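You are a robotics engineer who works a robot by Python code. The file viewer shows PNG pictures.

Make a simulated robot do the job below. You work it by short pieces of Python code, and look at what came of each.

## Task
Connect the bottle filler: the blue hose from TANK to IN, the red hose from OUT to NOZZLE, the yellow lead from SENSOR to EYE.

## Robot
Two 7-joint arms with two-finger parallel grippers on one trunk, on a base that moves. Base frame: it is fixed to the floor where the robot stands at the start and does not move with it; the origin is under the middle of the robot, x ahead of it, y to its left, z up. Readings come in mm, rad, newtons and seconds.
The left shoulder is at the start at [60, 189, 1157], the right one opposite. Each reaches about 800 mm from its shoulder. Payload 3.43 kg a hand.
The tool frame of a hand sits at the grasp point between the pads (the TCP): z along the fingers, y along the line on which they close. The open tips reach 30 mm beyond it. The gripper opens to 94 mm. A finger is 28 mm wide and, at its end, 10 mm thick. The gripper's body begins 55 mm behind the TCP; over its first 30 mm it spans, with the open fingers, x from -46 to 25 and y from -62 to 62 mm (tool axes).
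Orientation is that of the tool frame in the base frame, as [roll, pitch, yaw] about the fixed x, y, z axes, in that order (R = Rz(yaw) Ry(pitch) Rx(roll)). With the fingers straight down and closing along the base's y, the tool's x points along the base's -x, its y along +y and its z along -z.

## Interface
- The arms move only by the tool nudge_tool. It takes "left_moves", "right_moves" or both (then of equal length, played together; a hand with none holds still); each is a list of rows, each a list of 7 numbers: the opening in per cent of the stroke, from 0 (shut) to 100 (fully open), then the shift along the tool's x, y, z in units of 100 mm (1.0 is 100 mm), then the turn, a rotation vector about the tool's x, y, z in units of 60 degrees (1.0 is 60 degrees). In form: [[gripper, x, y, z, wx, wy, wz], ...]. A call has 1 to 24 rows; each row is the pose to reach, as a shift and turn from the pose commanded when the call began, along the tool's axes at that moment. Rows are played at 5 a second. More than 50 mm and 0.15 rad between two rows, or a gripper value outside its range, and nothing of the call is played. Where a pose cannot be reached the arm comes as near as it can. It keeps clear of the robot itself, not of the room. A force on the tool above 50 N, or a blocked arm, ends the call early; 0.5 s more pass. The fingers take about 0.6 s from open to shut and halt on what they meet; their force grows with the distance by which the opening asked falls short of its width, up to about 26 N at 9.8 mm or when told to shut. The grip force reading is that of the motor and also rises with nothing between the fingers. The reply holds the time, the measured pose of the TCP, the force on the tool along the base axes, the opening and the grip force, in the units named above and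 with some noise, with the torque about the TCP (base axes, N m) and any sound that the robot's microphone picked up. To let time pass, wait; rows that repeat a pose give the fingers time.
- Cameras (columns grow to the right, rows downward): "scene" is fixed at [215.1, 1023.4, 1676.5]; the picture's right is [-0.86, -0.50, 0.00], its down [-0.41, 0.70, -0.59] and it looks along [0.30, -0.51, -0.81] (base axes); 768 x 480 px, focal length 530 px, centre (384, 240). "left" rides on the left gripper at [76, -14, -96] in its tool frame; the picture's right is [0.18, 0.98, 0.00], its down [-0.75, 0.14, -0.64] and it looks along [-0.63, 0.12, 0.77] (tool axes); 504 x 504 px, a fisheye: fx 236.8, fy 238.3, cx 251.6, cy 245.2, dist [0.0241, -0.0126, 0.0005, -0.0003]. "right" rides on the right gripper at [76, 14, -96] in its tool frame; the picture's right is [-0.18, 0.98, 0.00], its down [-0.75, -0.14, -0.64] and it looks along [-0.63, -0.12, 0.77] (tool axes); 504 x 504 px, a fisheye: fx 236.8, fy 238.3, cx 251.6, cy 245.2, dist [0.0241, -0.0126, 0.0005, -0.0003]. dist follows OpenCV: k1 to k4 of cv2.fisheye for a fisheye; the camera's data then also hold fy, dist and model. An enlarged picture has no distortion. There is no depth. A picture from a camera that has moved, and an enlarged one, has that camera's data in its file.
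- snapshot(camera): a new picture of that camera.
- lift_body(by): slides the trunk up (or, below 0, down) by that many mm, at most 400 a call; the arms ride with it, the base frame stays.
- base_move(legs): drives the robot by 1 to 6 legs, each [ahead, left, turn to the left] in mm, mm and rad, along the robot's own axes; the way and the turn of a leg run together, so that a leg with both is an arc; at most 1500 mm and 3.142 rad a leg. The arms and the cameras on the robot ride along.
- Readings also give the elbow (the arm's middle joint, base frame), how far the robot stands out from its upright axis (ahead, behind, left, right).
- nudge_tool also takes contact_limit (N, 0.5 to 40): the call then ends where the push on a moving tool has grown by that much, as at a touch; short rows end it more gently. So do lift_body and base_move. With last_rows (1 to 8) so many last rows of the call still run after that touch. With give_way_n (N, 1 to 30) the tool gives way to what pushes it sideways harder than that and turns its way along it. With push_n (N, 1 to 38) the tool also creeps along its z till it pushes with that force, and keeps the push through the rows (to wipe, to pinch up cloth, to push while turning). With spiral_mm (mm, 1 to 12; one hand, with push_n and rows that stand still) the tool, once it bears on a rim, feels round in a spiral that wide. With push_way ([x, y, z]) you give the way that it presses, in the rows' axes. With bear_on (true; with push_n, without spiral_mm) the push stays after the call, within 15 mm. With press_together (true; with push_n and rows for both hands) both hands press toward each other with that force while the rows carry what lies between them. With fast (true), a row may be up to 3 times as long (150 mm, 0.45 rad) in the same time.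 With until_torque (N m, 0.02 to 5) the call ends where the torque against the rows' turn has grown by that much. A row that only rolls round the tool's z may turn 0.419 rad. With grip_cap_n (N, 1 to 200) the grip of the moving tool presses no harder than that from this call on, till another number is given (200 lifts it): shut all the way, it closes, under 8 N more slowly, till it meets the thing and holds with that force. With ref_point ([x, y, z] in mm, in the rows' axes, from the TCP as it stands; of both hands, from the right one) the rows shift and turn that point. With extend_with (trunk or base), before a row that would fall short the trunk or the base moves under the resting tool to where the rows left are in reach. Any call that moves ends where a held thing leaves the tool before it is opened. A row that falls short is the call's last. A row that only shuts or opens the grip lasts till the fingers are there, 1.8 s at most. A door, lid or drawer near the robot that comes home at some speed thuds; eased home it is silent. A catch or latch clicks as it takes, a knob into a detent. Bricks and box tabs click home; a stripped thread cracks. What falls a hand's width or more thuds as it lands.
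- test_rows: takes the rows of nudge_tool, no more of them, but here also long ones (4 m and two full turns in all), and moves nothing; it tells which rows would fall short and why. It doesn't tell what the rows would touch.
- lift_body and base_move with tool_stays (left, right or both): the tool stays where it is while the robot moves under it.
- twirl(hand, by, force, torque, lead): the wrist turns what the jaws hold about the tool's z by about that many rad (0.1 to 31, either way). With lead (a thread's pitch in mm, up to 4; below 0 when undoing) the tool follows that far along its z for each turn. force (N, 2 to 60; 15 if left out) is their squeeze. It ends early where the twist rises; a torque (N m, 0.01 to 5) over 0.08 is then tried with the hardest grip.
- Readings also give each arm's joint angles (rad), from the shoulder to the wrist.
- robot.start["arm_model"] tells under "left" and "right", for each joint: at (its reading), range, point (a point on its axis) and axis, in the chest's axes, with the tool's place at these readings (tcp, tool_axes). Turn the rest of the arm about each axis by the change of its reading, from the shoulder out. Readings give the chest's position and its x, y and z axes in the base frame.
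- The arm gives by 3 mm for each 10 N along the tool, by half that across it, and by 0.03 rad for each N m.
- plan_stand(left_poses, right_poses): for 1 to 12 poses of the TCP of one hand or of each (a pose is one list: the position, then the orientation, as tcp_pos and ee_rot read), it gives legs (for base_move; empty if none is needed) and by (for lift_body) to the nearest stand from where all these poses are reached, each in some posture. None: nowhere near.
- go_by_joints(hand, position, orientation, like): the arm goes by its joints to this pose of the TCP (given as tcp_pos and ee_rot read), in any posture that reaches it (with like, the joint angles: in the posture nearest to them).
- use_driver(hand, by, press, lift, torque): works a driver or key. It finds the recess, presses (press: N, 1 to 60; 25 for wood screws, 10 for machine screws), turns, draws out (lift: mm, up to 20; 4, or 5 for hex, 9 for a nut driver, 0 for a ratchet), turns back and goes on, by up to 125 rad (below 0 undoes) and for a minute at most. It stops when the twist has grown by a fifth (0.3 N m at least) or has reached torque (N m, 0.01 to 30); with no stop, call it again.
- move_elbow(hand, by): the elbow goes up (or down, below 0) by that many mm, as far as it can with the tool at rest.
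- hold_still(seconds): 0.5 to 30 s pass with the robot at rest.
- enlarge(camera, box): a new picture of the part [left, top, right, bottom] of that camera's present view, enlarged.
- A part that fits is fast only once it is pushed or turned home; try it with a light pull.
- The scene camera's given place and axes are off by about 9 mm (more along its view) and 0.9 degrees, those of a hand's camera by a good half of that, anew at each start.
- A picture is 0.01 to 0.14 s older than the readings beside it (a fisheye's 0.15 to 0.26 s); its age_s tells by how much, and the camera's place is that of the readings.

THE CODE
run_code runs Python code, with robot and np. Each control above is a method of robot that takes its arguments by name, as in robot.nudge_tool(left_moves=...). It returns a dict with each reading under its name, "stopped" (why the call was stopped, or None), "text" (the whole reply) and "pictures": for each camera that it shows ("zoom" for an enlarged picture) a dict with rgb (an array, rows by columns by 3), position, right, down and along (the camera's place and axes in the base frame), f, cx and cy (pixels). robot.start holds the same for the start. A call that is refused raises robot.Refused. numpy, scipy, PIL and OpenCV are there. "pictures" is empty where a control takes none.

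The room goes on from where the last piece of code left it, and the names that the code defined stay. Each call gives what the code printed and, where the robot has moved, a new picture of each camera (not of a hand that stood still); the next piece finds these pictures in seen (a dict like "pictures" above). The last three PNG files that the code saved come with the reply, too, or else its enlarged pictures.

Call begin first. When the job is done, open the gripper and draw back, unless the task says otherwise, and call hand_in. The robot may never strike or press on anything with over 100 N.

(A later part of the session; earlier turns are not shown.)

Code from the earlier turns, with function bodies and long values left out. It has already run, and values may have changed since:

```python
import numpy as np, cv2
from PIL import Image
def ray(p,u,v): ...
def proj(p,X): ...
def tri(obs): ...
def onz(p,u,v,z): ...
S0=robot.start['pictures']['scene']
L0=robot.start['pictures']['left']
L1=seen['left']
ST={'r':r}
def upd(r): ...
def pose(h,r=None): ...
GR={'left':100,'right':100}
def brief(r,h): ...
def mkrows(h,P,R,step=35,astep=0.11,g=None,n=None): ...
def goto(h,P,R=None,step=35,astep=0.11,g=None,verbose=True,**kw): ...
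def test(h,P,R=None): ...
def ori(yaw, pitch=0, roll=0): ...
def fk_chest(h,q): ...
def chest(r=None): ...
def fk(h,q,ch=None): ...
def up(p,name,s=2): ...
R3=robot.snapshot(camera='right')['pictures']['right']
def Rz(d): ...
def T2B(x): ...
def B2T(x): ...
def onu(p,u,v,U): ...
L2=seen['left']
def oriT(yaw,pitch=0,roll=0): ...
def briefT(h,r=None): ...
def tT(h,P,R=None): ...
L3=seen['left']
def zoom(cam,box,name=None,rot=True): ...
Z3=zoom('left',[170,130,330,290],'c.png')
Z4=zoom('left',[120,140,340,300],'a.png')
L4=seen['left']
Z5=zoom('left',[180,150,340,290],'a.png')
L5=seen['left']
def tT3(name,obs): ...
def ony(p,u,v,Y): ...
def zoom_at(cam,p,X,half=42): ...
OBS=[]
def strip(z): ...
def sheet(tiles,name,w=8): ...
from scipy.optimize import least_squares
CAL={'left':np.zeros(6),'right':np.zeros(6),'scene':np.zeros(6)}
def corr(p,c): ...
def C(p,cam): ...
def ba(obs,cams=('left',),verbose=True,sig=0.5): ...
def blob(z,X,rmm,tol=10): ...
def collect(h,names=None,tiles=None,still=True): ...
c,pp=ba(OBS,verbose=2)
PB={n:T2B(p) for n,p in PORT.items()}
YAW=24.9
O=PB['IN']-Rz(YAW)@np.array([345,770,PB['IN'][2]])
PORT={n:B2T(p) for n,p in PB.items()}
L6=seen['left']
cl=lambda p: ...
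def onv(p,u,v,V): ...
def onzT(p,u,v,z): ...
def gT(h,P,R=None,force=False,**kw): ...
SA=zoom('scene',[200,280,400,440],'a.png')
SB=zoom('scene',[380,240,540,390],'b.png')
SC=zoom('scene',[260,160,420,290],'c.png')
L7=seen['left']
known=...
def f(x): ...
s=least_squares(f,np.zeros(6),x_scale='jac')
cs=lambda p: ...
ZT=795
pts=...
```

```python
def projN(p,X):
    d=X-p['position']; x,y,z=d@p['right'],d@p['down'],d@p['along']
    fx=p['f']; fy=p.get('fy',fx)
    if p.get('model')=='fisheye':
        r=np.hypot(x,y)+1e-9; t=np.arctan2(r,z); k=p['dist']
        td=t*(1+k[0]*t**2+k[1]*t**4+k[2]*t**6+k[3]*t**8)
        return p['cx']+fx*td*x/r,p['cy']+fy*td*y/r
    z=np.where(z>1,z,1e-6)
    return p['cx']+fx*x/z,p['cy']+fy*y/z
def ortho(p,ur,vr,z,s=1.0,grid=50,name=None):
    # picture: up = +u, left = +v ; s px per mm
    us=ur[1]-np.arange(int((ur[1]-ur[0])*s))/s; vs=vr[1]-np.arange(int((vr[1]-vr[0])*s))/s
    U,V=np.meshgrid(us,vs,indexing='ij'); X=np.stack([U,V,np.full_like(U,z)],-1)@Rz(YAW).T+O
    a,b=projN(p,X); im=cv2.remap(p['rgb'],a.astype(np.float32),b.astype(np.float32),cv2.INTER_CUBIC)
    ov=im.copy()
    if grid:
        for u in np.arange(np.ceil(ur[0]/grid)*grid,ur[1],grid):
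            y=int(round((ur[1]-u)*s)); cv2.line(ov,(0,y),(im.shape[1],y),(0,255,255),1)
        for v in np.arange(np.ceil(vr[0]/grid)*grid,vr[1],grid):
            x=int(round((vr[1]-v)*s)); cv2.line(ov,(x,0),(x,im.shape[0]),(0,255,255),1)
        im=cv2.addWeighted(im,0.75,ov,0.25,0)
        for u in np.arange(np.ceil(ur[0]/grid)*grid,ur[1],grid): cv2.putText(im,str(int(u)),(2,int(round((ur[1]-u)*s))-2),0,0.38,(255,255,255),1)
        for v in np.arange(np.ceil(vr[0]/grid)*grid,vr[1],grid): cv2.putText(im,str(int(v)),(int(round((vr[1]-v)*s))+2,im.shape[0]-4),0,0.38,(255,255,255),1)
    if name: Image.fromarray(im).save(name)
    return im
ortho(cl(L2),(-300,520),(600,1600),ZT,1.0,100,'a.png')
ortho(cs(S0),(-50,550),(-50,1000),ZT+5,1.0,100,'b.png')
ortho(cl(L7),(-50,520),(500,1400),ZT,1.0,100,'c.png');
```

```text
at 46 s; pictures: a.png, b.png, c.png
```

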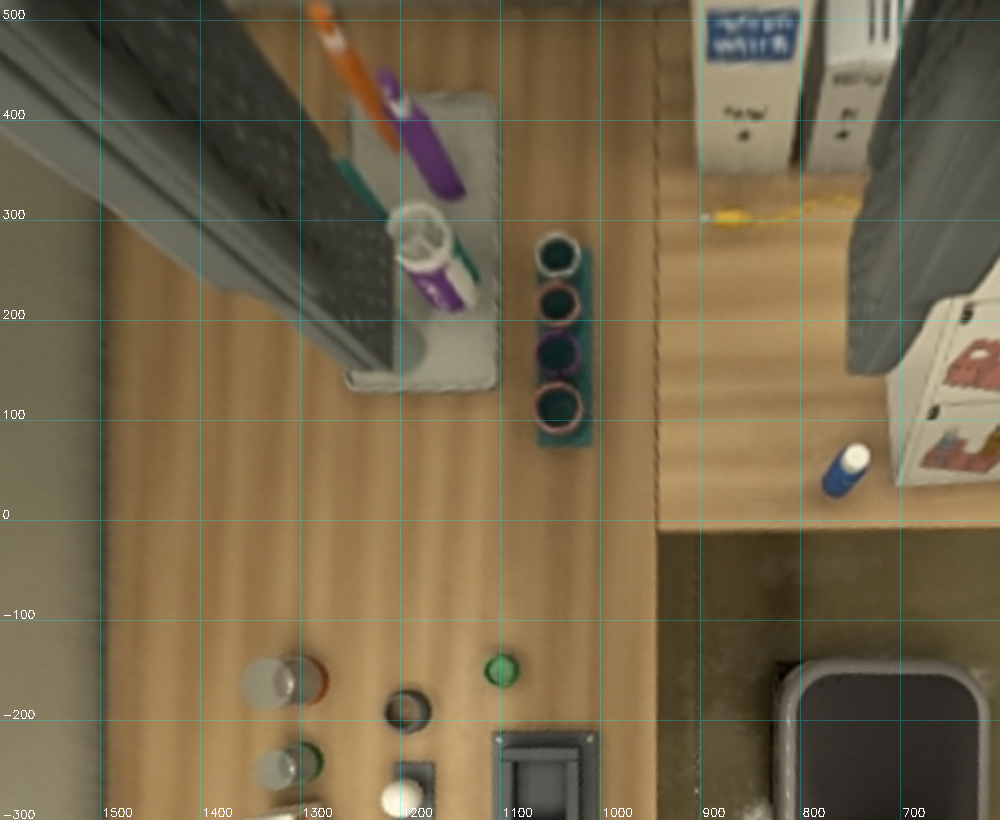

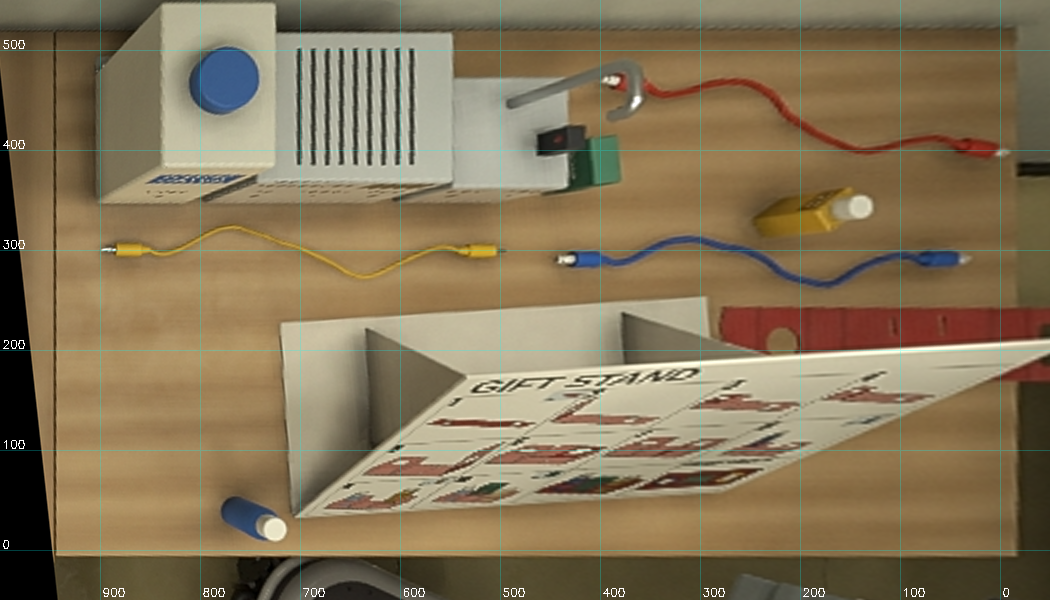

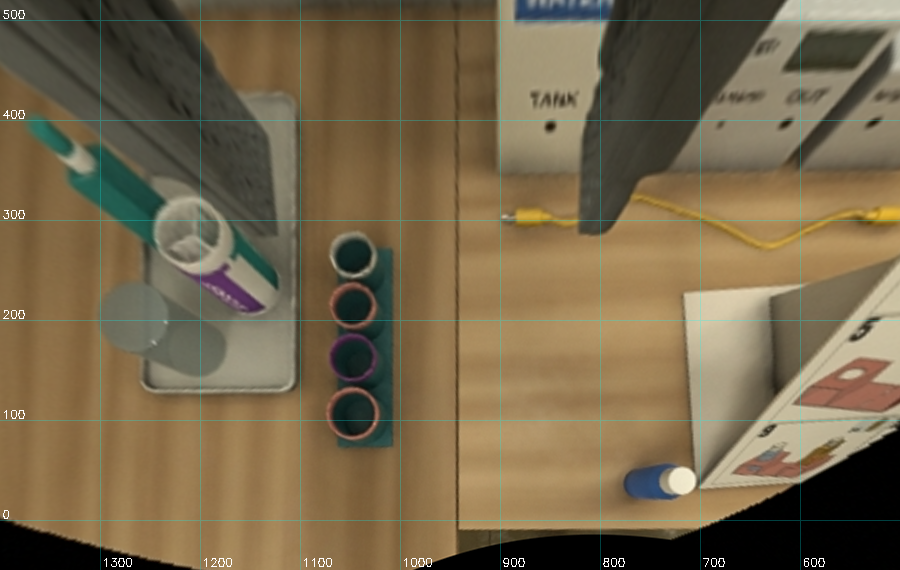

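```python
def grip(h,g,n=4,**kw):
    GR[h]=g
    r=upd(robot.nudge_tool(**{h+'_moves':[[g,0,0,0,0,0,0]]*n},**kw)); briefT(h,r); return r
def toolcam(p,h,r=None):
    # camera dict in tool frame (calibrated)
    P,R=pose(h,r); q=dict(C(p,h)); q['position']=R.T@(q['position']-P)
    for k in('right','down','along'): q[k]=R.T@q[k]
    return q
r=grip('left',25)
p=robot.snapshot(camera='left')['pictures']['left']; tc=toolcam(p,'left'); print(tc['position'],tc['right'],tc['down'],tc['along'])
def onax(p,u,v,ax,val):
    o,d=ray(p,u,v); return o+d*(val-o[ax])/d[ax]
for n,(u,v) in {'bar l':(123,265),'bar r':(412,296),'bar l2':(105,327),'bar r2':(429,342),'body l':(76,420),'body r':(450,420)}.items(): print(n,onax(tc,u,v,0,25).round(1),onax(tc,u,v,0,20).round(1))
z=zoom('left',[170,130,350,310],'a.png'); tz=toolcam(z,'left')
im=z['rgb'].copy(); w=r['left_opening']/2
for sgn in(-1,1):
    q=[proj(tz,[x,sgn*w,zz]) for x,zz in[(14,-30),(14,30),(-14,30),(-14,-30)]]
    cv2.polylines(im,[np.round(np.array(q)).astype(np.int32)],True,(255,0,0),1)
Image.fromarray(im).resize((1008,1008),Image.LANCZOS).save('a.png')
z=zoom('scene',[440,330,580,470],'b.png')
```

```text
left t 47.3 stop None T [ 119.8  929.3 1078.9] x [-0.984 -0.007 -0.177] z [ 0.177  0.002 -0.984] F [ 0.1  0.5 -0.6] open 22.9 ff 0.1
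   q [0.463, 0.618, 0.023, 1.731, 0.129, 0.611, -0.539] elbow [-111.  836. 1453.] wrist [  81.  928. 1282.] chestz 1216.4
[  73.989  -17.492 -100.069] [0.179 0.984 0.014] [-0.755  0.146 -0.639] [-0.631  0.104  0.769]
bar l [ 25.  -46.2 -57.5] [ 20.  -49.2 -53.2]
bar r [ 25.   50.2 -55.5] [ 20.   57.1 -51. ]
bar l2 [ 25.  -43.2 -77.4] [ 20.  -45.9 -75.1]
bar r2 [ 25.   48.3 -74.9] [ 20.   55.  -72.4]
body l [  25.   -42.8 -100. ] [  20.   -45.3 -100. ]
body r [  25.    46.3 -101.6] [  20.    52.8 -101.7]
at 47 s; pictures: scene, left, a.png, b.png
```

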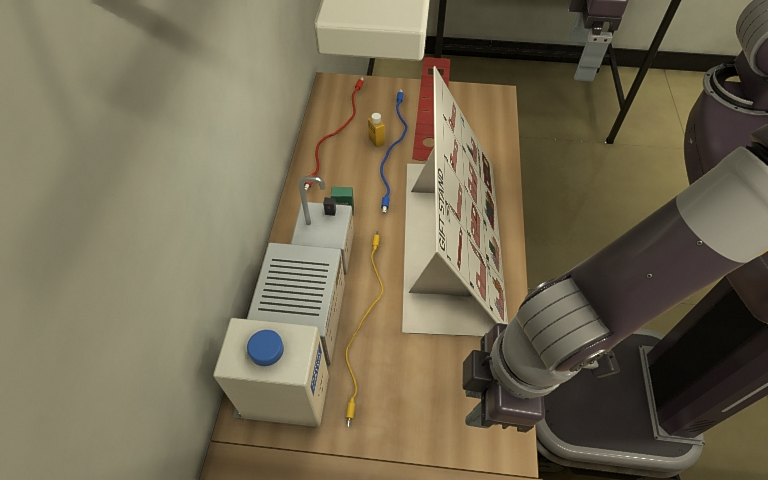

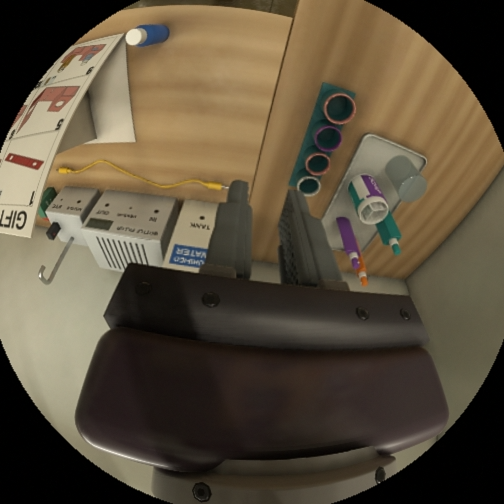

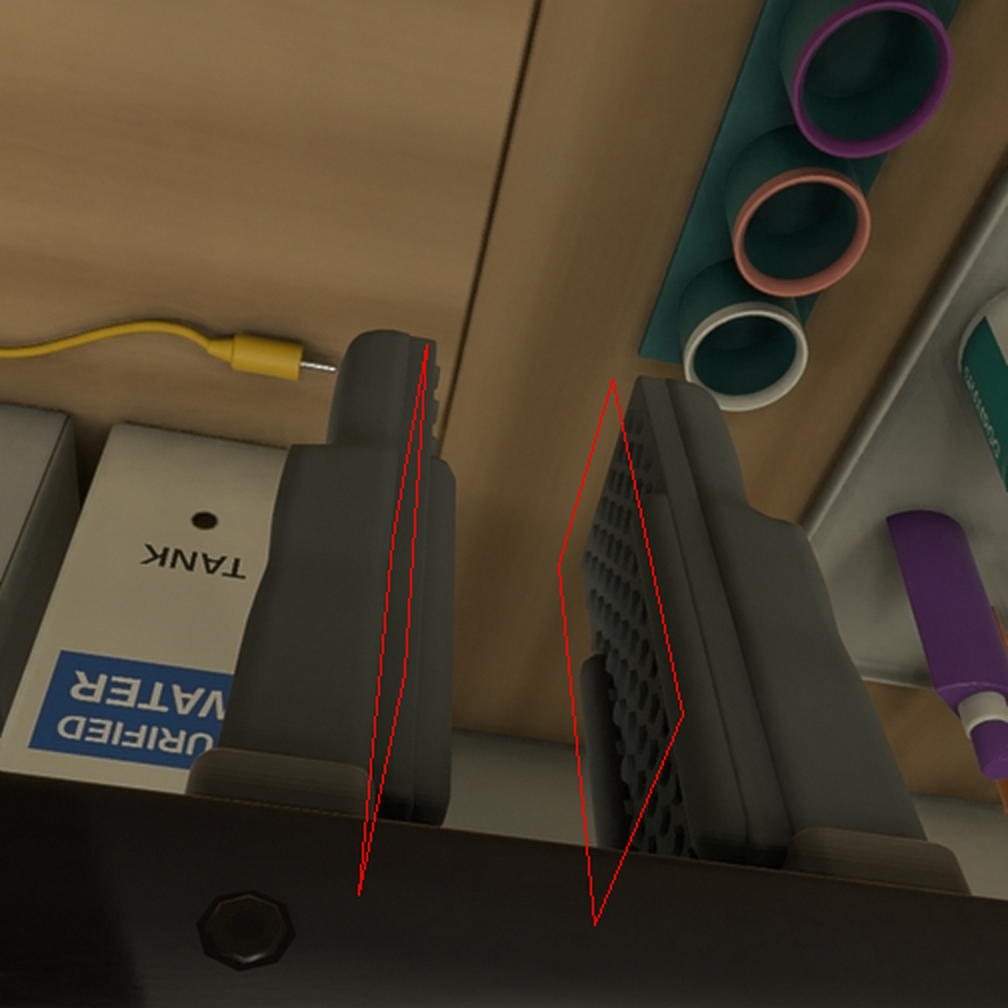

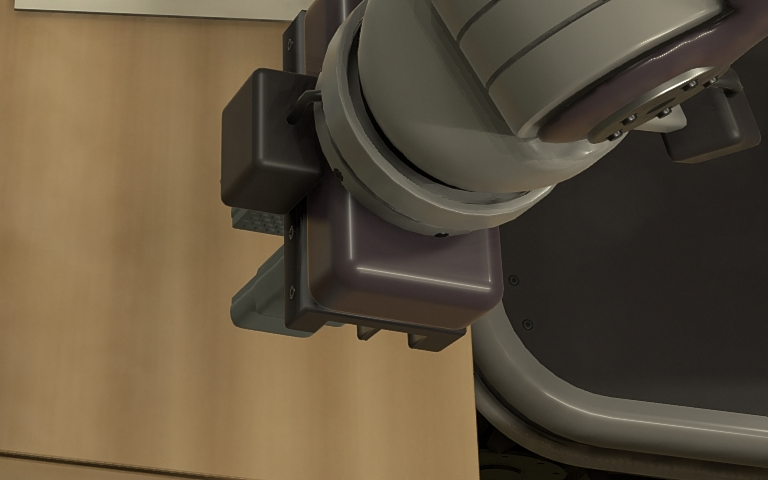

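```python
r=grip('left',0)
ZF=zoom('left',[205,170,325,290],'a.png')
ZS1=zoom('left',[130,250,230,350],'b.png')
ZS2=zoom('left',[335,265,435,365],'c.png')
RF=r
```

```text
left t 48.5 stop None T [ 119.9  929.8 1078.8] x [-0.984 -0.007 -0.176] z [ 0.176  0.002 -0.984] F [0.3 0.5 0.5] open 0.2 ff 20.4
   q [0.463, 0.62, 0.023, 1.728, 0.129, 0.613, -0.539] elbow [-110.  836. 1452.] wrist [  82.  929. 1282.] chestz 1216.4
at 49 s; pictures: scene, left, a.png, b.png, c.png
```

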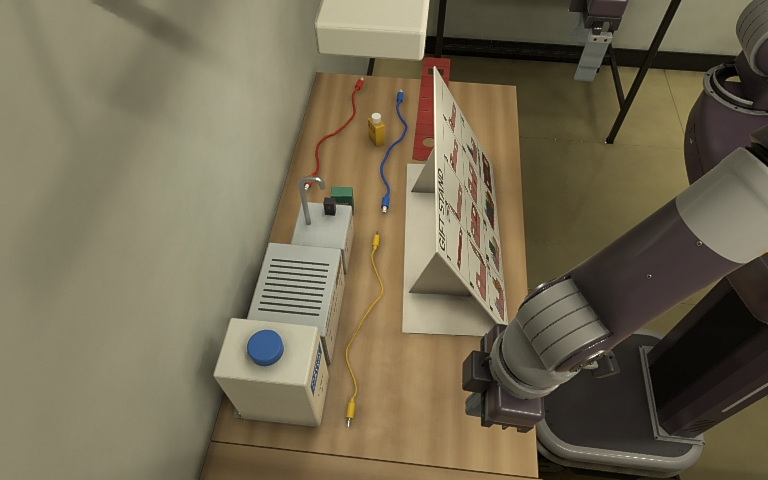

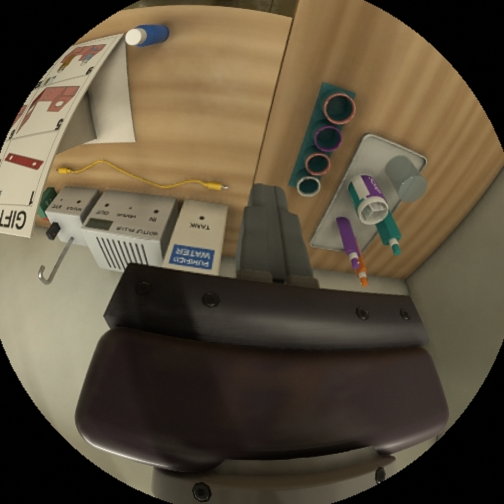

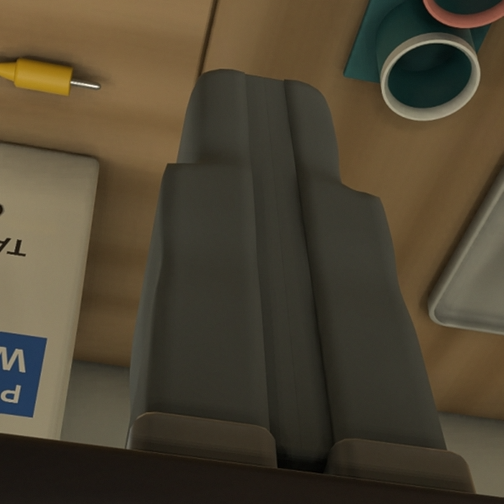

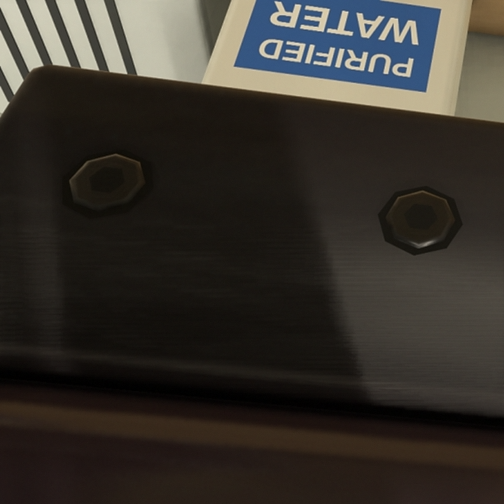

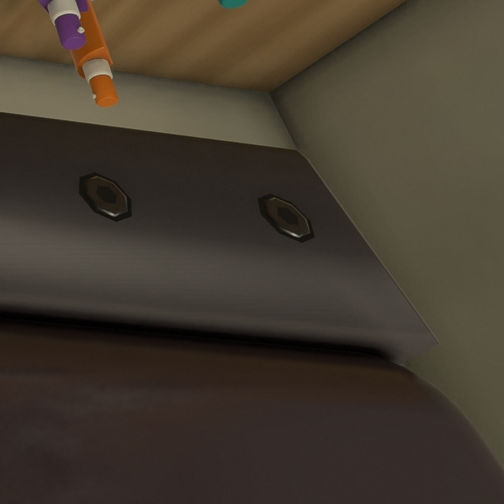

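```python
PF,RFm=pose('left',RF)
def tcam(z,c,P,R):
    q=corr(z,c); q['position']=R.T@(q['position']-P)
    for k in('right','down','along'): q[k]=R.T@q[k]
    return q
def hand_res_left(c,verbose=False):
    f_=tcam(ZF,c,PF,RFm); a=tcam(ZS1,c,PF,RFm); b=tcam(ZS2,c,PF,RFm)
    s=[onax(a,105,184,0,24.5),onax(a,420,220,0,24.5),onax(b,105,197,0,24.5),onax(b,286,218,0,24.5)]
    t1,t2=onax(f_,245,74,0,14),onax(f_,285,80,0,14)
    k1,k2=onax(f_,168,164,0,14),onax(f_,379,197,0,14)
    b1,b2=onax(f_,271,440,0,14),onax(f_,332,447,0,14)
    if verbose: print(np.array(s).round(2),t1,t2,k1,k2,b1,b2)
    return [(s[0][1]+s[3][1])/2/0.3,(s[1][1]+s[2][1])/2/0.3,(s[0][2]-s[3][2])/0.3,(t1[1]+t2[1])/2/0.25,(k1[1]+k2[1])/2/0.3,(b1[1]+b2[1])/2/0.3,(t1[2]-29.7)/1.0,(k1[2]-k2[2])/0.6]
print(np.round(hand_res_left(CAL['left'],True),1))
EXTRA={'left':hand_res_left}
def ba(obs,cams=('left',),verbose=True,sig=0.6):
    names=sorted(set(o['n'] for o in obs))
    x0=np.concatenate([CAL[c] for c in cams]+[PORT[n] for n in names])
    def res(x,prior=True):
        out=[]
        for o in obs:
            c=x[6*cams.index(o['h']):][:6] if o['h'] in cams else CAL[o['h']]
            X=T2B(x[6*len(cams)+3*names.index(o['n']):][:3])
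            z=corr(o['z'],c); d=np.linalg.norm(X-z['position'])
            out+=list((proj(z,X)-np.array(o['uv']))*d/z['f']/sig)
        if prior:
            for i,c in enumerate(cams):
                out+=list(x[6*i:6*i+3]/4)+list(x[6*i+3:6*i+6]/0.007)
                if c in EXTRA: out+=list(EXTRA[c](x[6*i:6*i+6]))
            for i,n in enumerate(names): out+=list((x[6*len(cams)+3*i:][:3]-PORT[n])/np.array([3 if n in('NOZZLE','EYE') else 30,30,30]))
        return np.array(out)
    s=least_squares(res,x0,x_scale='jac',loss='soft_l1')
    cov=np.linalg.inv(s.jac.T@s.jac); sd=np.sqrt(np.diag(cov))
    if verbose:
        for i,c in enumerate(cams): print(c,s.x[6*i:6*i+6].round(4),sd[6*i:6*i+6].round(4))
        for i,n in enumerate(names): print(n,s.x[6*len(cams)+3*i:][:3].round(1),sd[6*len(cams)+3*i:][:3].round(1))
        e=res(s.x,False).reshape(-1,2)*sig
        print('rms',np.sqrt((e**2).mean()))
        if verbose>1:
            for o,ee in zip(obs,e): print(o['n'],o['t'],ee.round(2))
    return {c:s.x[6*i:6*i+6] for i,c in enumerate(cams)},{n:s.x[6*len(cams)+3*i:][:3] for i,n in enumerate(names)}
c,pp=ba(OBS)
print(np.round(hand_res_left(c['left'],True),1))
```

```text
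[[ 24.5  -38.15 -63.21]
 [ 24.5  -20.16 -63.08]
 [ 24.5   23.45 -62.94]
 [ 24.5   41.5  -62.86]] [14.    -1.255 32.086] [14.     4.892 32.435] [ 14.    -11.87    2.584] [14.    15.299  2.964] [ 14.     -1.07  -41.753] [ 14.      4.533 -41.605]
[ 5.6  5.5 -1.2  7.3  5.7  5.8  2.4 -0.6]
left [-6.476  4.912 -2.035  0.005 -0.012 -0.005] [0.327 0.685 0.92  0.003 0.002 0.002]
EYE [345.  531.4 848.1] [2.9 6.2 2.4]
IN [344.1 769.9 848.7] [1.3 0.9 0.8]
NOZZLE [345.  583.5 848.1] [3.  5.3 2.4]
OUT [344.1 659.2 848.6] [1.4 1.5 0.9]
SENSOR [344.5 714.1 848.4] [1.6 1.4 0.9]
TANK [344.7 860.3 848.1] [1.4 0.5 0.9]
rms 0.4221025389821814
[[ 24.5  -39.33 -64.24]
 [ 24.5  -21.66 -64.15]
 [ 24.5   21.28 -64.1 ]
 [ 24.5   39.09 -64.05]] [14.    -2.641 30.155] [14.     3.444 30.504] [ 14.    -13.243   0.899] [14.    13.628  1.266] [ 14.     -2.732 -42.992] [ 14.      2.804 -42.854]
[-0.4 -0.6 -0.6  1.6  0.6  0.1  0.5 -0.6]
at 49 s; pictures: none, as the robot has not moved
```

```python
CAL.update(c); PORT.update(pp)
print(B2T(pose('right')[0]), B2T(list(ST['r']['robot x, y, heading'][:2])+[0]))
gT('right',[-100,260,1170],oriT(0,0))
gT('left',[0,900,1100],oriT(0,10),g=100)
r=upd(robot.base_move(legs=[[170,0,float(np.radians(0.9))]])); print(r['stopped'],r['robot x, y, heading'],B2T(list(r['robot x, y, heading'][:2])+[0]))
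briefT('left');briefT('right')
gT('left',[190,850,982],oriT(-10,25))
n0=len(OBS); tiles=[]; collect('left',tiles=tiles)
for o in OBS[n0:]: print(o['n'],(onu(cl(o['z']),*o['uv'],344.5)-PORT[o['n']]).round(1))
```

```text
[ -30.815  362.096 1171.5  ] [-366.68   556.035    0.   ]
right t 50.0 stop None T [-100.2  258.3 1170.2] x [-1.    -0.004 -0.   ] z [-0.     0.003 -1.   ] F [-0.1 -0.3 -0.8] open 94.1 ff 0.1
   q [0.464, -0.093, 0.052, 2.358, 0.003, 0.826, -0.487] elbow [-298.  359. 1535.] wrist [-101.  257. 1377.] chestz 1216.4
left t 51.3 stop None T [  -1.1  899.7 1100.2] x [-0.985 -0.002 -0.175] z [ 0.175  0.004 -0.985] F [0.1 0.2 0.5] open 94.0 ff 0.1
   q [0.543, 0.237, 0.127, 2.178, 0.197, 0.45, -0.696] elbow [-196.  806. 1507.] wrist [ -39.  898. 1304.] chestz 1216.4
None [89.1, 313.5, 0.436] [-198.31   552.519    0.   ]
left t 53.2 stop None T [ 164.3  904.2 1098.6] x [-0.985 -0.017 -0.172] z [ 0.172  0.007 -0.985] F [-0.9 -0.1  0.2] open 94.0 ff 0.1
   q [0.543, 0.239, 0.126, 2.176, 0.195, 0.454, -0.693] elbow [ -28.  807. 1505.] wrist [ 127.  901. 1302.] chestz 1214.9
right t 53.2 stop None T [  75.9  260.4 1169.1] x [-1.    -0.02   0.002] z [-0.002  0.002 -1.   ] F [ 0.1 -0.6  0.6] open 94.1 ff 0.0
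   q [0.464, -0.091, 0.052, 2.356, 0.002, 0.826, -0.483] elbow [-124.  358. 1533.] wrist [  75.  259. 1375.] chestz 1214.9
left t 54.5 stop None T [187.1 850.1 983.2] x [-0.893  0.161 -0.42 ] z [ 0.413 -0.072 -0.908] F [-1.   0.8 -0.5] open 94.0 ff 0.1
   q [0.466, -0.162, 1.307, 1.606, 1.436, 0.255, -2.028] elbow [ -18.  802. 1407.] wrist [ 102.  863. 1170.] chestz 1215.7
[('TANK', 0.8, [4.1, 5.0]), ('IN', 0.9, [3.9, 4.9]), ('OUT', 1.5, [4.1, 5.6]), ('NOZZLE', 2.3, [4.3, 6.4]), ('EYE', 2.3, [2.3, 3.8])]
TANK [-0.2  0.2  1. ]
IN [0.4 0.1 0.8]
OUT [0.4 0.5 1.2]
NOZZLE [-0.5  2.1  2.2]
EYE [-0.5  2.1  2.3]
at 55 s; pictures: scene, right, left, 172_zoom.png, 173_zoom.png, 174_zoom.png
```

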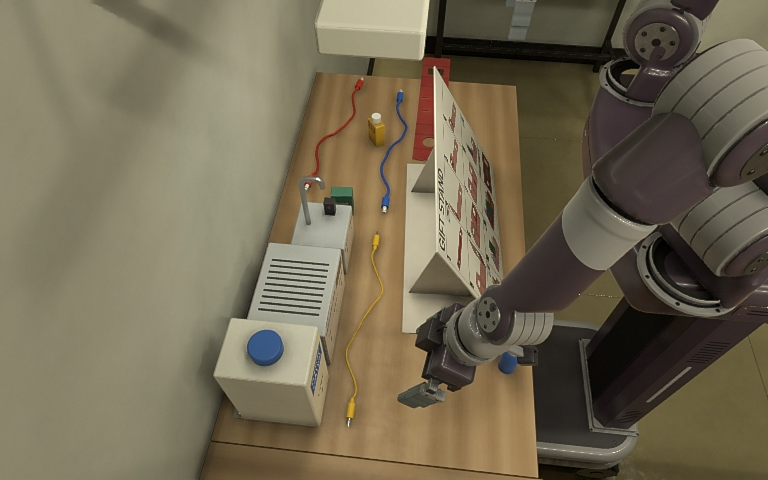

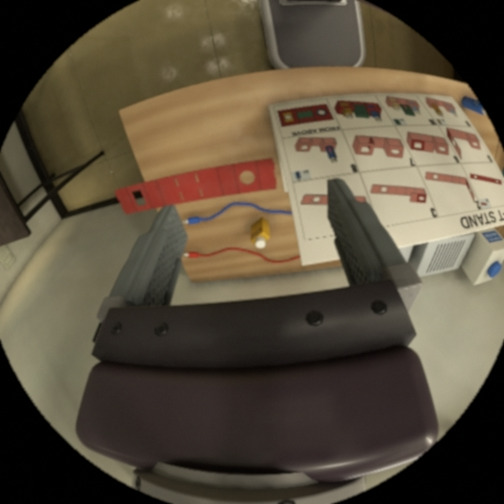

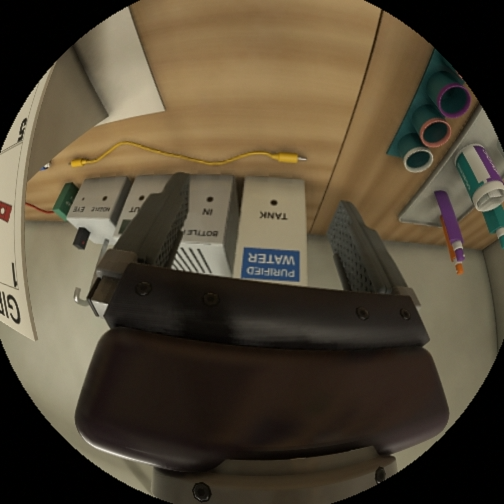

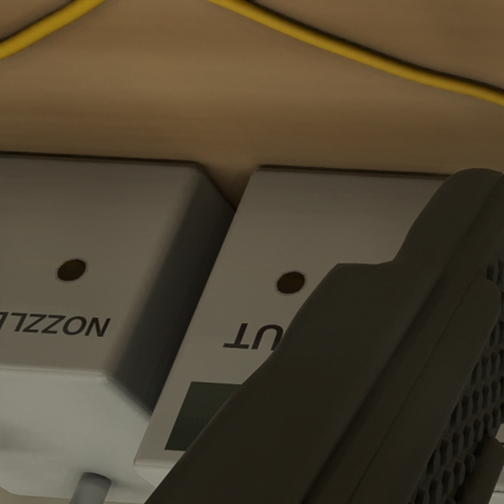

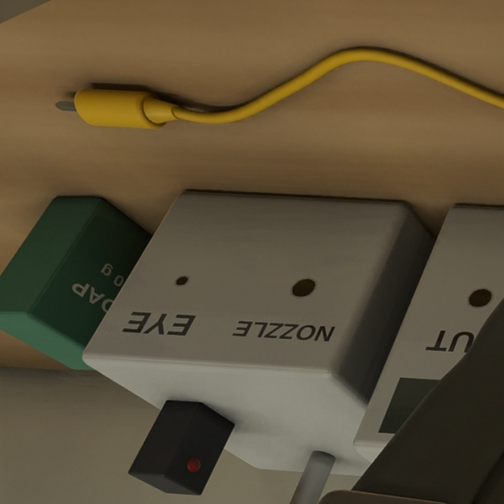

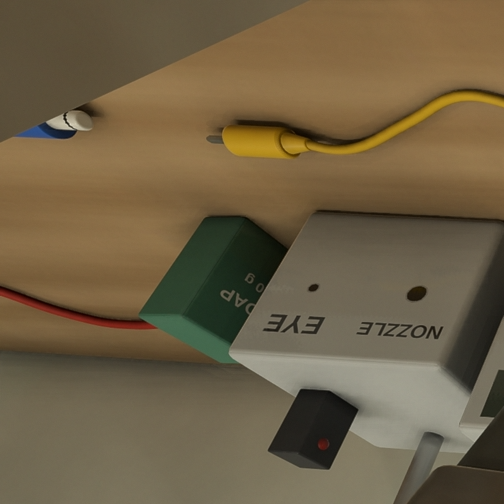

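```python
gT('left',[200,890,900],oriT(0,0),g=0)
gT('left',[200,890,838],oriT(0,0))
r=gT('left',[200,890,815],oriT(0,0),step=1.5,contact_limit=2)
r=upd(robot.hold_still(seconds=0.6)); briefT('left'); print(r['left_mean force'])
zt=B2T(pose('left')[0])[2]
gT('left',[200,890,870],oriT(0,0))
```

```text
left t 56.7 stop None T [201.3 889.4 896.9] x [-1.    -0.001 -0.002] z [ 0.002 -0.003 -1.   ] F [0.3 0.5 0.4] open 0.0 ff 17.9
   q [0.407, 1.073, -0.183, 2.068, 0.023, 0.182, -0.428] elbow [ 124.  855. 1365.] wrist [ 200.  888. 1105.] chestz 1215.4
left t 57.6 stop None T [198.8 887.4 840.2] x [-1.    -0.001 -0.002] z [ 0.002 -0.003 -1.   ] F [-0.  -0.1 -0.5] open 0.0 ff 18.3
   q [0.407, 1.225, -0.136, 1.957, 0.037, 0.093, -0.443] elbow [ 143.  863. 1313.] wrist [ 199.  887. 1047.] chestz 1215.4
left t 59.9 stop stopped in row 9 (left hand): the force on the tool changed by as much as was asked; the commanded pose now lies on the row's line, as far along as the tool got T [200.1 890.7 829.8] x [-1.    -0.001 -0.002] z [ 0.002 -0.003 -1.   ] F [ 0.8  0.4 -0.2] open 0.0 ff 18.9
   q [0.412, 1.253, -0.131, 1.93, 0.04, 0.087, -0.45] elbow [ 145.  866. 1303.] wrist [ 199.  889. 1037.] chestz 1215.4
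left t 60.5 stop None T [201.2 892.  830.1] x [-1.    -0.001 -0.002] z [ 0.002 -0.003 -1.   ] F [-1.   1.1 -0.3] open 0.0 ff 18.4
   q [0.412, 1.255, -0.131, 1.927, 0.038, 0.089, -0.45] elbow [ 146.  866. 1302.] wrist [ 200.  890. 1036.] chestz 1215.4
[-0.12, 0.28, 0.26]
left t 61.3 stop None T [199.5 887.6 869.6] x [-1.     0.004  0.008] z [-0.008  0.002 -1.   ] F [ 0.1 -0.2  0. ] open 0.0 ff 18.3
   q [0.403, 1.138, -0.138, 2.005, -0.03, 0.138, -0.377] elbow [ 135.  858. 1339.] wrist [ 200.  886. 1076.] chestz 1215.4
at 61 s; pictures: scene, left
```

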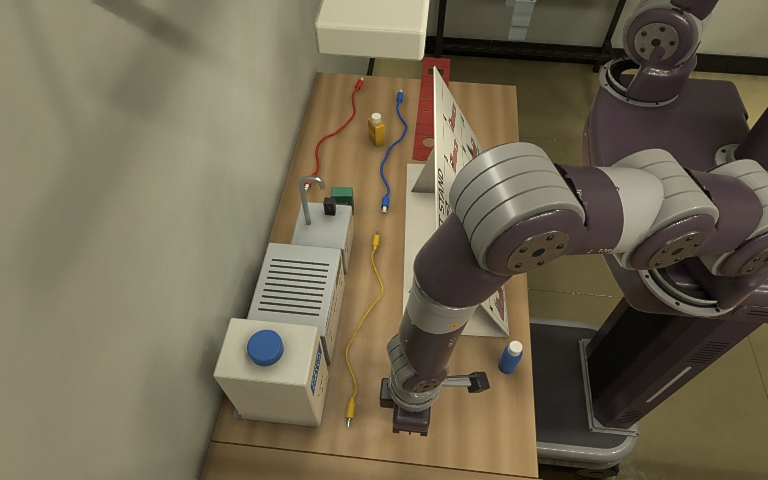

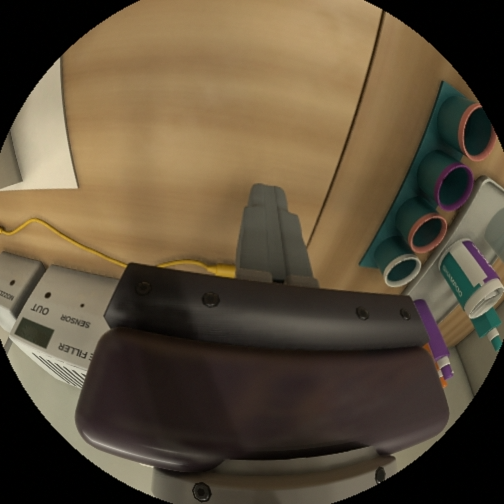

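```python
r=upd(robot.lift_body(by=-60,tool_stays='both')); briefT('left'); briefT('right')
r=upd(robot.move_elbow(hand='left',by=-40)); briefT('left')
for i in range(3):
    r=upd(robot.hold_still(seconds=0.5)); print(B2T(pose('left')[0]).round(1))
gT('left',[200,890,836],oriT(0,0))
for i in range(3):
    r=upd(robot.hold_still(seconds=0.5)); print(B2T(pose('left')[0]).round(1))
for i in range(10):
    r=upd(robot.nudge_tool(left_moves=[[0,0,0,0.015,0,0,0]]*3,contact_limit=6))
    r=upd(robot.hold_still(seconds=0.5)); print(B2T(pose('left')[0]).round(1),r['left_mean force'])
    if abs(r['left_mean force'][2])>3: break
gT('left',[200,890,870],oriT(0,0))
```

```text
left t 62.5 stop None T [199.7 887.5 869.8] x [-1.     0.004  0.008] z [-0.008  0.002 -1.   ] F [-0.2  0.2  1.2] open 0.0 ff 18.3
   q [0.401, 1.068, -0.169, 2.065, -0.021, 0.183, -0.384] elbow [ 125.  855. 1335.] wrist [ 201.  887. 1075.] chestz 1186.7
right t 62.5 stop None T [  74.4  260.9 1170.3] x [-1.   -0.02  0.  ] z [-0.     0.002 -1.   ] F [-0.5 -0.4  0.4] open 94.1 ff 0.0
   q [0.464, -0.138, 0.037, 2.299, 0.002, 0.944, -0.485] elbow [-140.  367. 1506.] wrist [  74.  260. 1375.] chestz 1186.7
left t 64.5 stop None T [199.6 887.5 870.1] x [-1.     0.004  0.008] z [-0.008  0.002 -1.   ] F [-0.4 -0.7 -0.3] open 0.0 ff 17.9
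   q [0.401, 0.353, 1.194, 1.127, -0.009, 0.471, -0.398] elbow [  60.  826. 1301.] wrist [ 200.  886. 1075.] chestz 1182.1
[199.9 888.5 870. ]
[199.9 888.5 869.9]
[199.9 888.5 869.9]
left t 66.7 stop None T [201.  889.2 836.1] x [-1.     0.003  0.   ] z [ 0.     0.003 -1.   ] F [-0.2  0.4 -0.7] open 0.0 ff 18.2
   q [0.407, 0.464, 1.197, 1.065, -0.003, 0.41, -0.407] elbow [  70.  832. 1276.] wrist [ 199.  888. 1042.] chestz 1182.0
[201.  889.1 836.1]
[200.9 889.  836.1]
[200.9 889.  836.1]
[199.7 889.4 834.1] [0.03, 0.06, 0.38]
[200.2 889.2 832.2] [0.0, -0.06, 0.19]
[199.  888.9 832.1] [0.14, -0.19, 0.05]
[200.7 889.2 831.3] [-0.45, -0.1, 0.09]
[199.6 888.7 829.8] [0.16, -1.09, 3.77]
left t 75.5 stop None T [199.6 890.4 869.4] x [-1.    -0.006 -0.011] z [ 0.011  0.004 -1.   ] F [ 0.  -0.1 -0.3] open 0.0 ff 18.5
   q [0.412, 0.354, 1.189, 1.14, 0.003, 0.449, -0.41] elbow [  58.  829. 1303.] wrist [ 196.  890. 1076.] chestz 1183.7
at 75 s; pictures: scene
```

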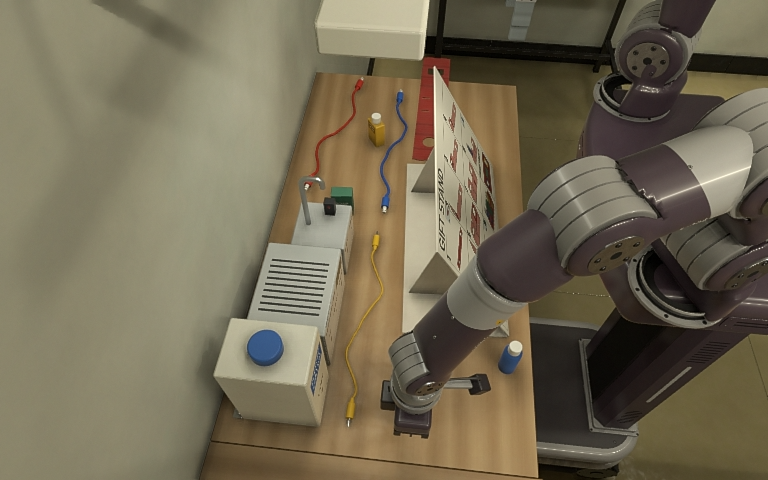

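```python
ZT=799.0
gT('left',[210,885,900],oriT(90,0),g=72)
gT('left',[275,872,890],oriT(90,0))
r=upd(robot.hold_still(seconds=0.5))
z=zoom('left',[170,150,350,310],'a.png')
ortho(cl(z),(230,350),(800,940),ZT+7,6,10,'b.png');
```

```text
left t 79.0 stop None T [210.  885.6 899.5] x [-0.003 -1.     0.003] z [-0.006 -0.003 -1.   ] F [0.2 0.  0.5] open 68.0 ff 0.0
   q [0.387, 0.309, 1.134, 1.166, 0.002, 0.538, 1.176] elbow [  56.  822. 1321.] wrist [ 211.  886. 1106.] chestz 1183.7
left t 79.8 stop None T [277.2 872.  891.1] x [ 0.004 -1.     0.   ] z [-0.006 -0.    -1.   ] F [-0.2 -0.5 -0.6] open 68.0 ff 0.1
   q [0.302, 0.545, 0.984, 0.96, 0.002, 0.656, 1.271] elbow [  96.  815. 1290.] wrist [ 279.  872. 1097.] chestz 1182.4
at 80 s; pictures: scene, left, a.png, b.png
```

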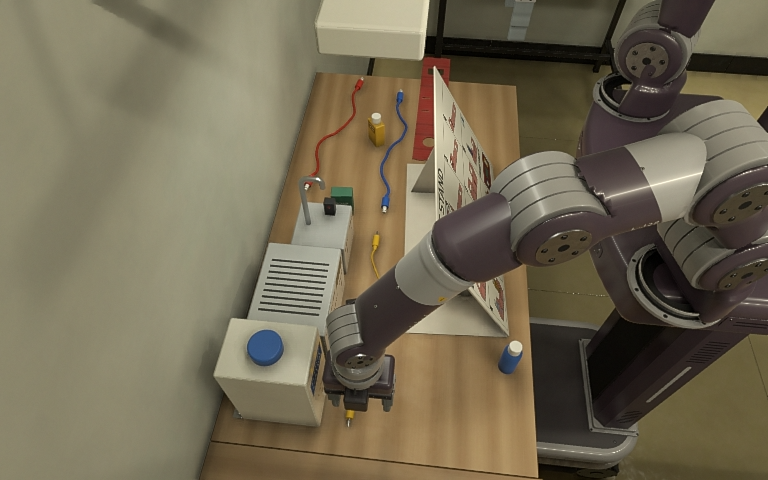

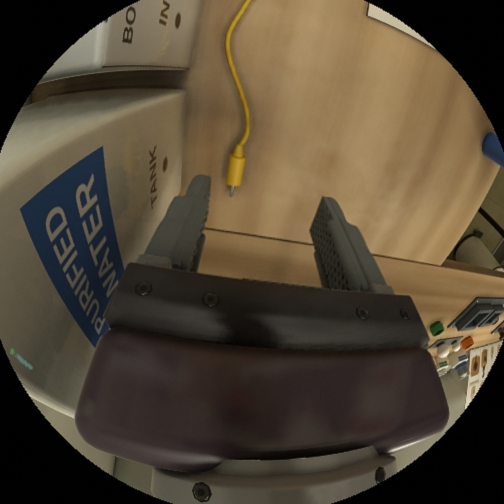

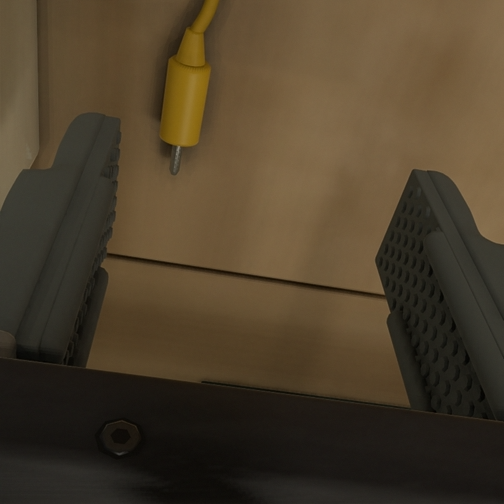

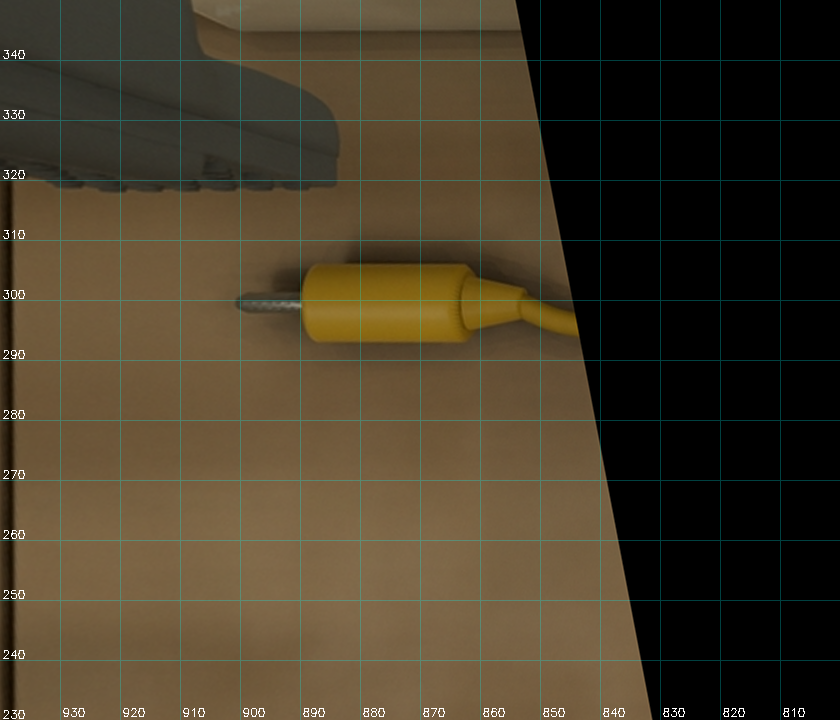

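```python
gT('left',[282,873,845],oriT(90,0),g=64)
r=gT('left',[283,873,832],oriT(90,0),step=4,contact_limit=6)
for g in (50,38,26,0):
    r=upd(robot.nudge_tool(left_moves=[[g,0,0,0,0,0,0]]*2))
GR['left']=0; briefT('left')
z=zoom('left',[190,130,350,290],'a.png')
gT('left',[280,880,870],oriT(90,0),step=10)
z=zoom('left',[190,130,350,290],'b.png')
z=zoom('scene',[300,350,410,440],'c.png')
```

```text
left t 81.1 stop None T [281.9 873.1 844.9] x [-0.005 -1.    -0.003] z [-0.002  0.003 -1.   ] F [-1.4  0.   0.8] open 59.9 ff 0.1
   q [0.297, 0.698, 0.969, 0.878, -0.007, 0.595, 1.274] elbow [ 109.  818. 1255.] wrist [ 282.  871. 1050.] chestz 1182.5
left t 82.4 stop None T [282.9 872.8 831.3] x [-0.004 -1.    -0.003] z [ 0.003  0.003 -1.   ] F [-0.3  0.3 -0.1] open 59.9 ff 0.1
   q [0.298, 0.745, 0.96, 0.852, -0.005, 0.578, 1.272] elbow [ 113.  819. 1244.] wrist [ 283.  871. 1038.] chestz 1182.4
left t 85.5 stop None T [281.3 872.9 831.6] x [ 0.    -1.     0.001] z [ 0.004 -0.001 -1.   ] F [1.  0.4 0.5] open 11.4 ff 25.6
   q [0.3, 0.744, 0.962, 0.855, 0.005, 0.578, 1.267] elbow [ 112.  820. 1244.] wrist [ 282.  872. 1037.] chestz 1182.4
left t 86.7 stop None T [280.2 880.2 869.2] x [ 0.002 -1.     0.001] z [ 0.004 -0.001 -1.   ] F [-0.2  0.3  0.3] open 11.4 ff 25.9
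   q [0.316, 0.628, 0.962, 0.922, 0.005, 0.625, 1.251] elbow [ 100.  820. 1273.] wrist [ 278.  878. 1075.] chestz 1182.2
at 87 s; pictures: scene, left, a.png, b.png, c.png
```

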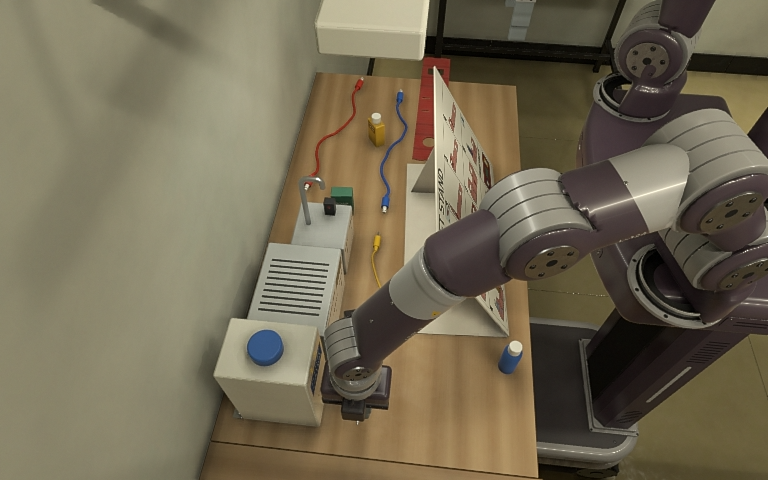

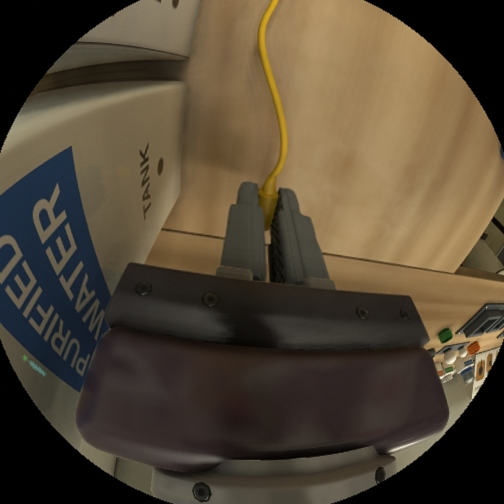

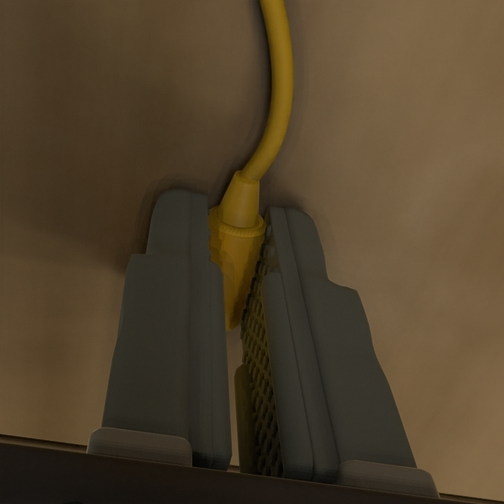

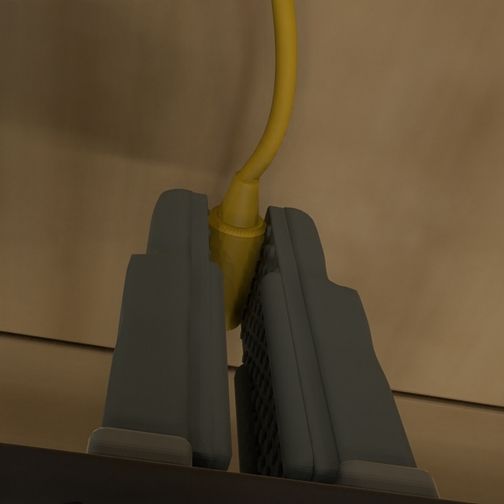

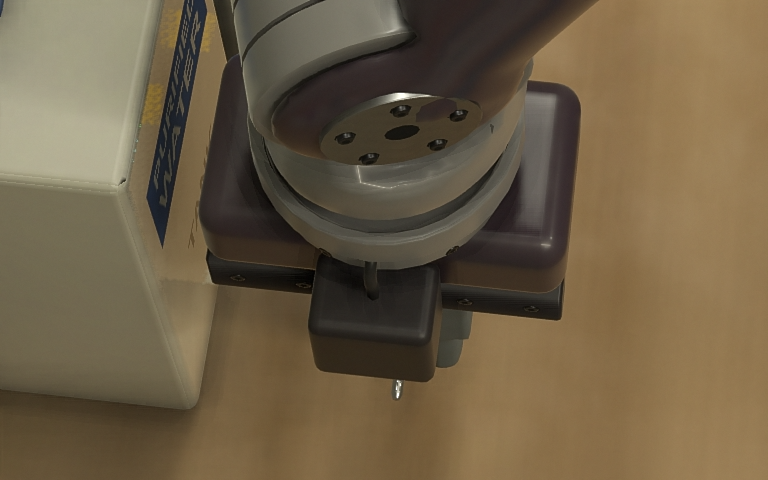

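```python
gT('left',[270,950,930],oriT(90,0),step=20)
gT('left',[255,990,1050],oriT(90,0),step=20)
```

```text
left t 88.2 stop None T [269.4 950.9 929.4] x [-0.001 -1.    -0.002] z [-0.007  0.002 -1.   ] F [0.4 0.6 0. ] open 11.4 ff 26.3
   q [0.468, 0.539, 0.906, 0.922, -0.007, 0.777, 1.108] elbow [  79.  852. 1304.] wrist [ 270.  949. 1135.] chestz 1182.1
left t 91.1 stop None T [ 255.9  988.2 1052. ] x [ 0.    -1.    -0.003] z [ 0.004  0.003 -1.   ] F [-0.2 -0.1 -0.4] open 11.4 ff 26.2
   q [0.557, 0.454, 0.532, 1.199, 0.0, 0.953, 1.014] elbow [  50.  859. 1384.] wrist [ 255.  987. 1257.] chestz 1182.5
at 91 s; pictures: scene, left
```

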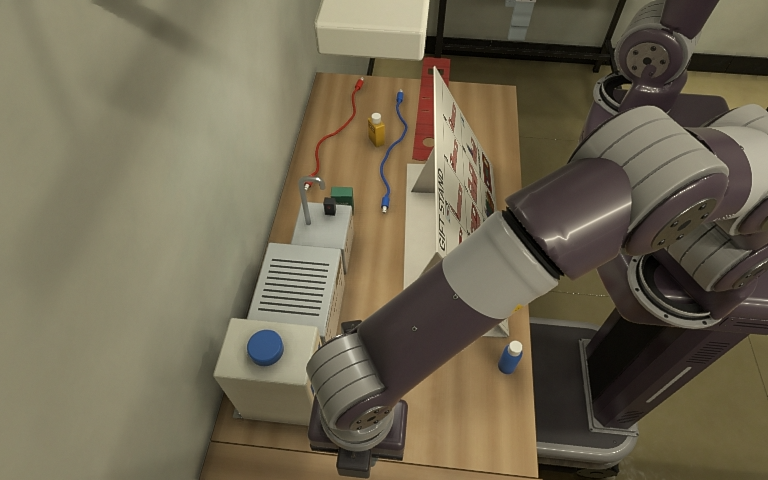

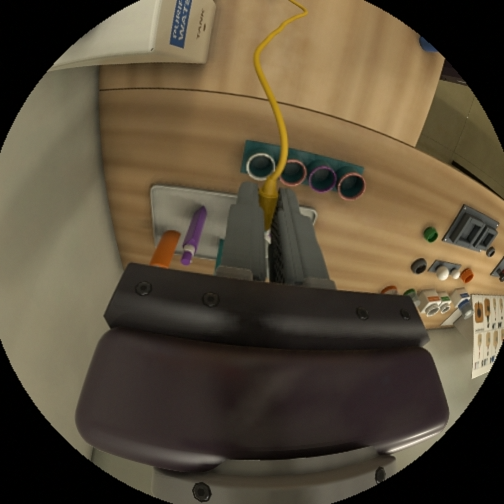

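```python
r=upd(robot.lift_body(by=60,tool_stays='left')); briefT('left')
gT('left',[190,1020,1120],oriT(100,0),step=20)
gT('left',[60,1020,1130],oriT(120,0),step=20)
```

```text
left t 92.8 stop None T [ 255.1  989.7 1051.4] x [ 0.    -1.    -0.003] z [ 0.004  0.003 -1.   ] F [ 0.6 -0.7  0.4] open 11.4 ff 25.9
   q [0.559, 0.564, 0.529, 1.234, 0.0, 0.812, 1.012] elbow [  67.  871. 1416.] wrist [ 254.  988. 1256.] chestz 1239.5
left t 94.3 stop None T [ 188.9 1019.2 1119.6] x [ 0.173 -0.985  0.   ] z [ 0.002  0.    -1.   ] F [-1.2 -0.2 -1.1] open 11.4 ff 26.3
   q [0.703, 0.333, 0.522, 1.393, 0.003, 0.892, 1.04] elbow [  10.  869. 1468.] wrist [ 188. 1019. 1326.] chestz 1239.5
left t 96.3 stop None T [  61.9 1020.5 1131.3] x [ 0.501 -0.866  0.001] z [-0.    -0.001 -1.   ] F [ 0.1 -0.  -0.6] open 11.4 ff 25.8
   q [0.949, 0.024, 0.618, 1.724, 0.003, 0.777, 1.143] elbow [ -64.  845. 1506.] wrist [  61. 1020. 1338.] chestz 1240.8
at 96 s; pictures: scene, right, left
```

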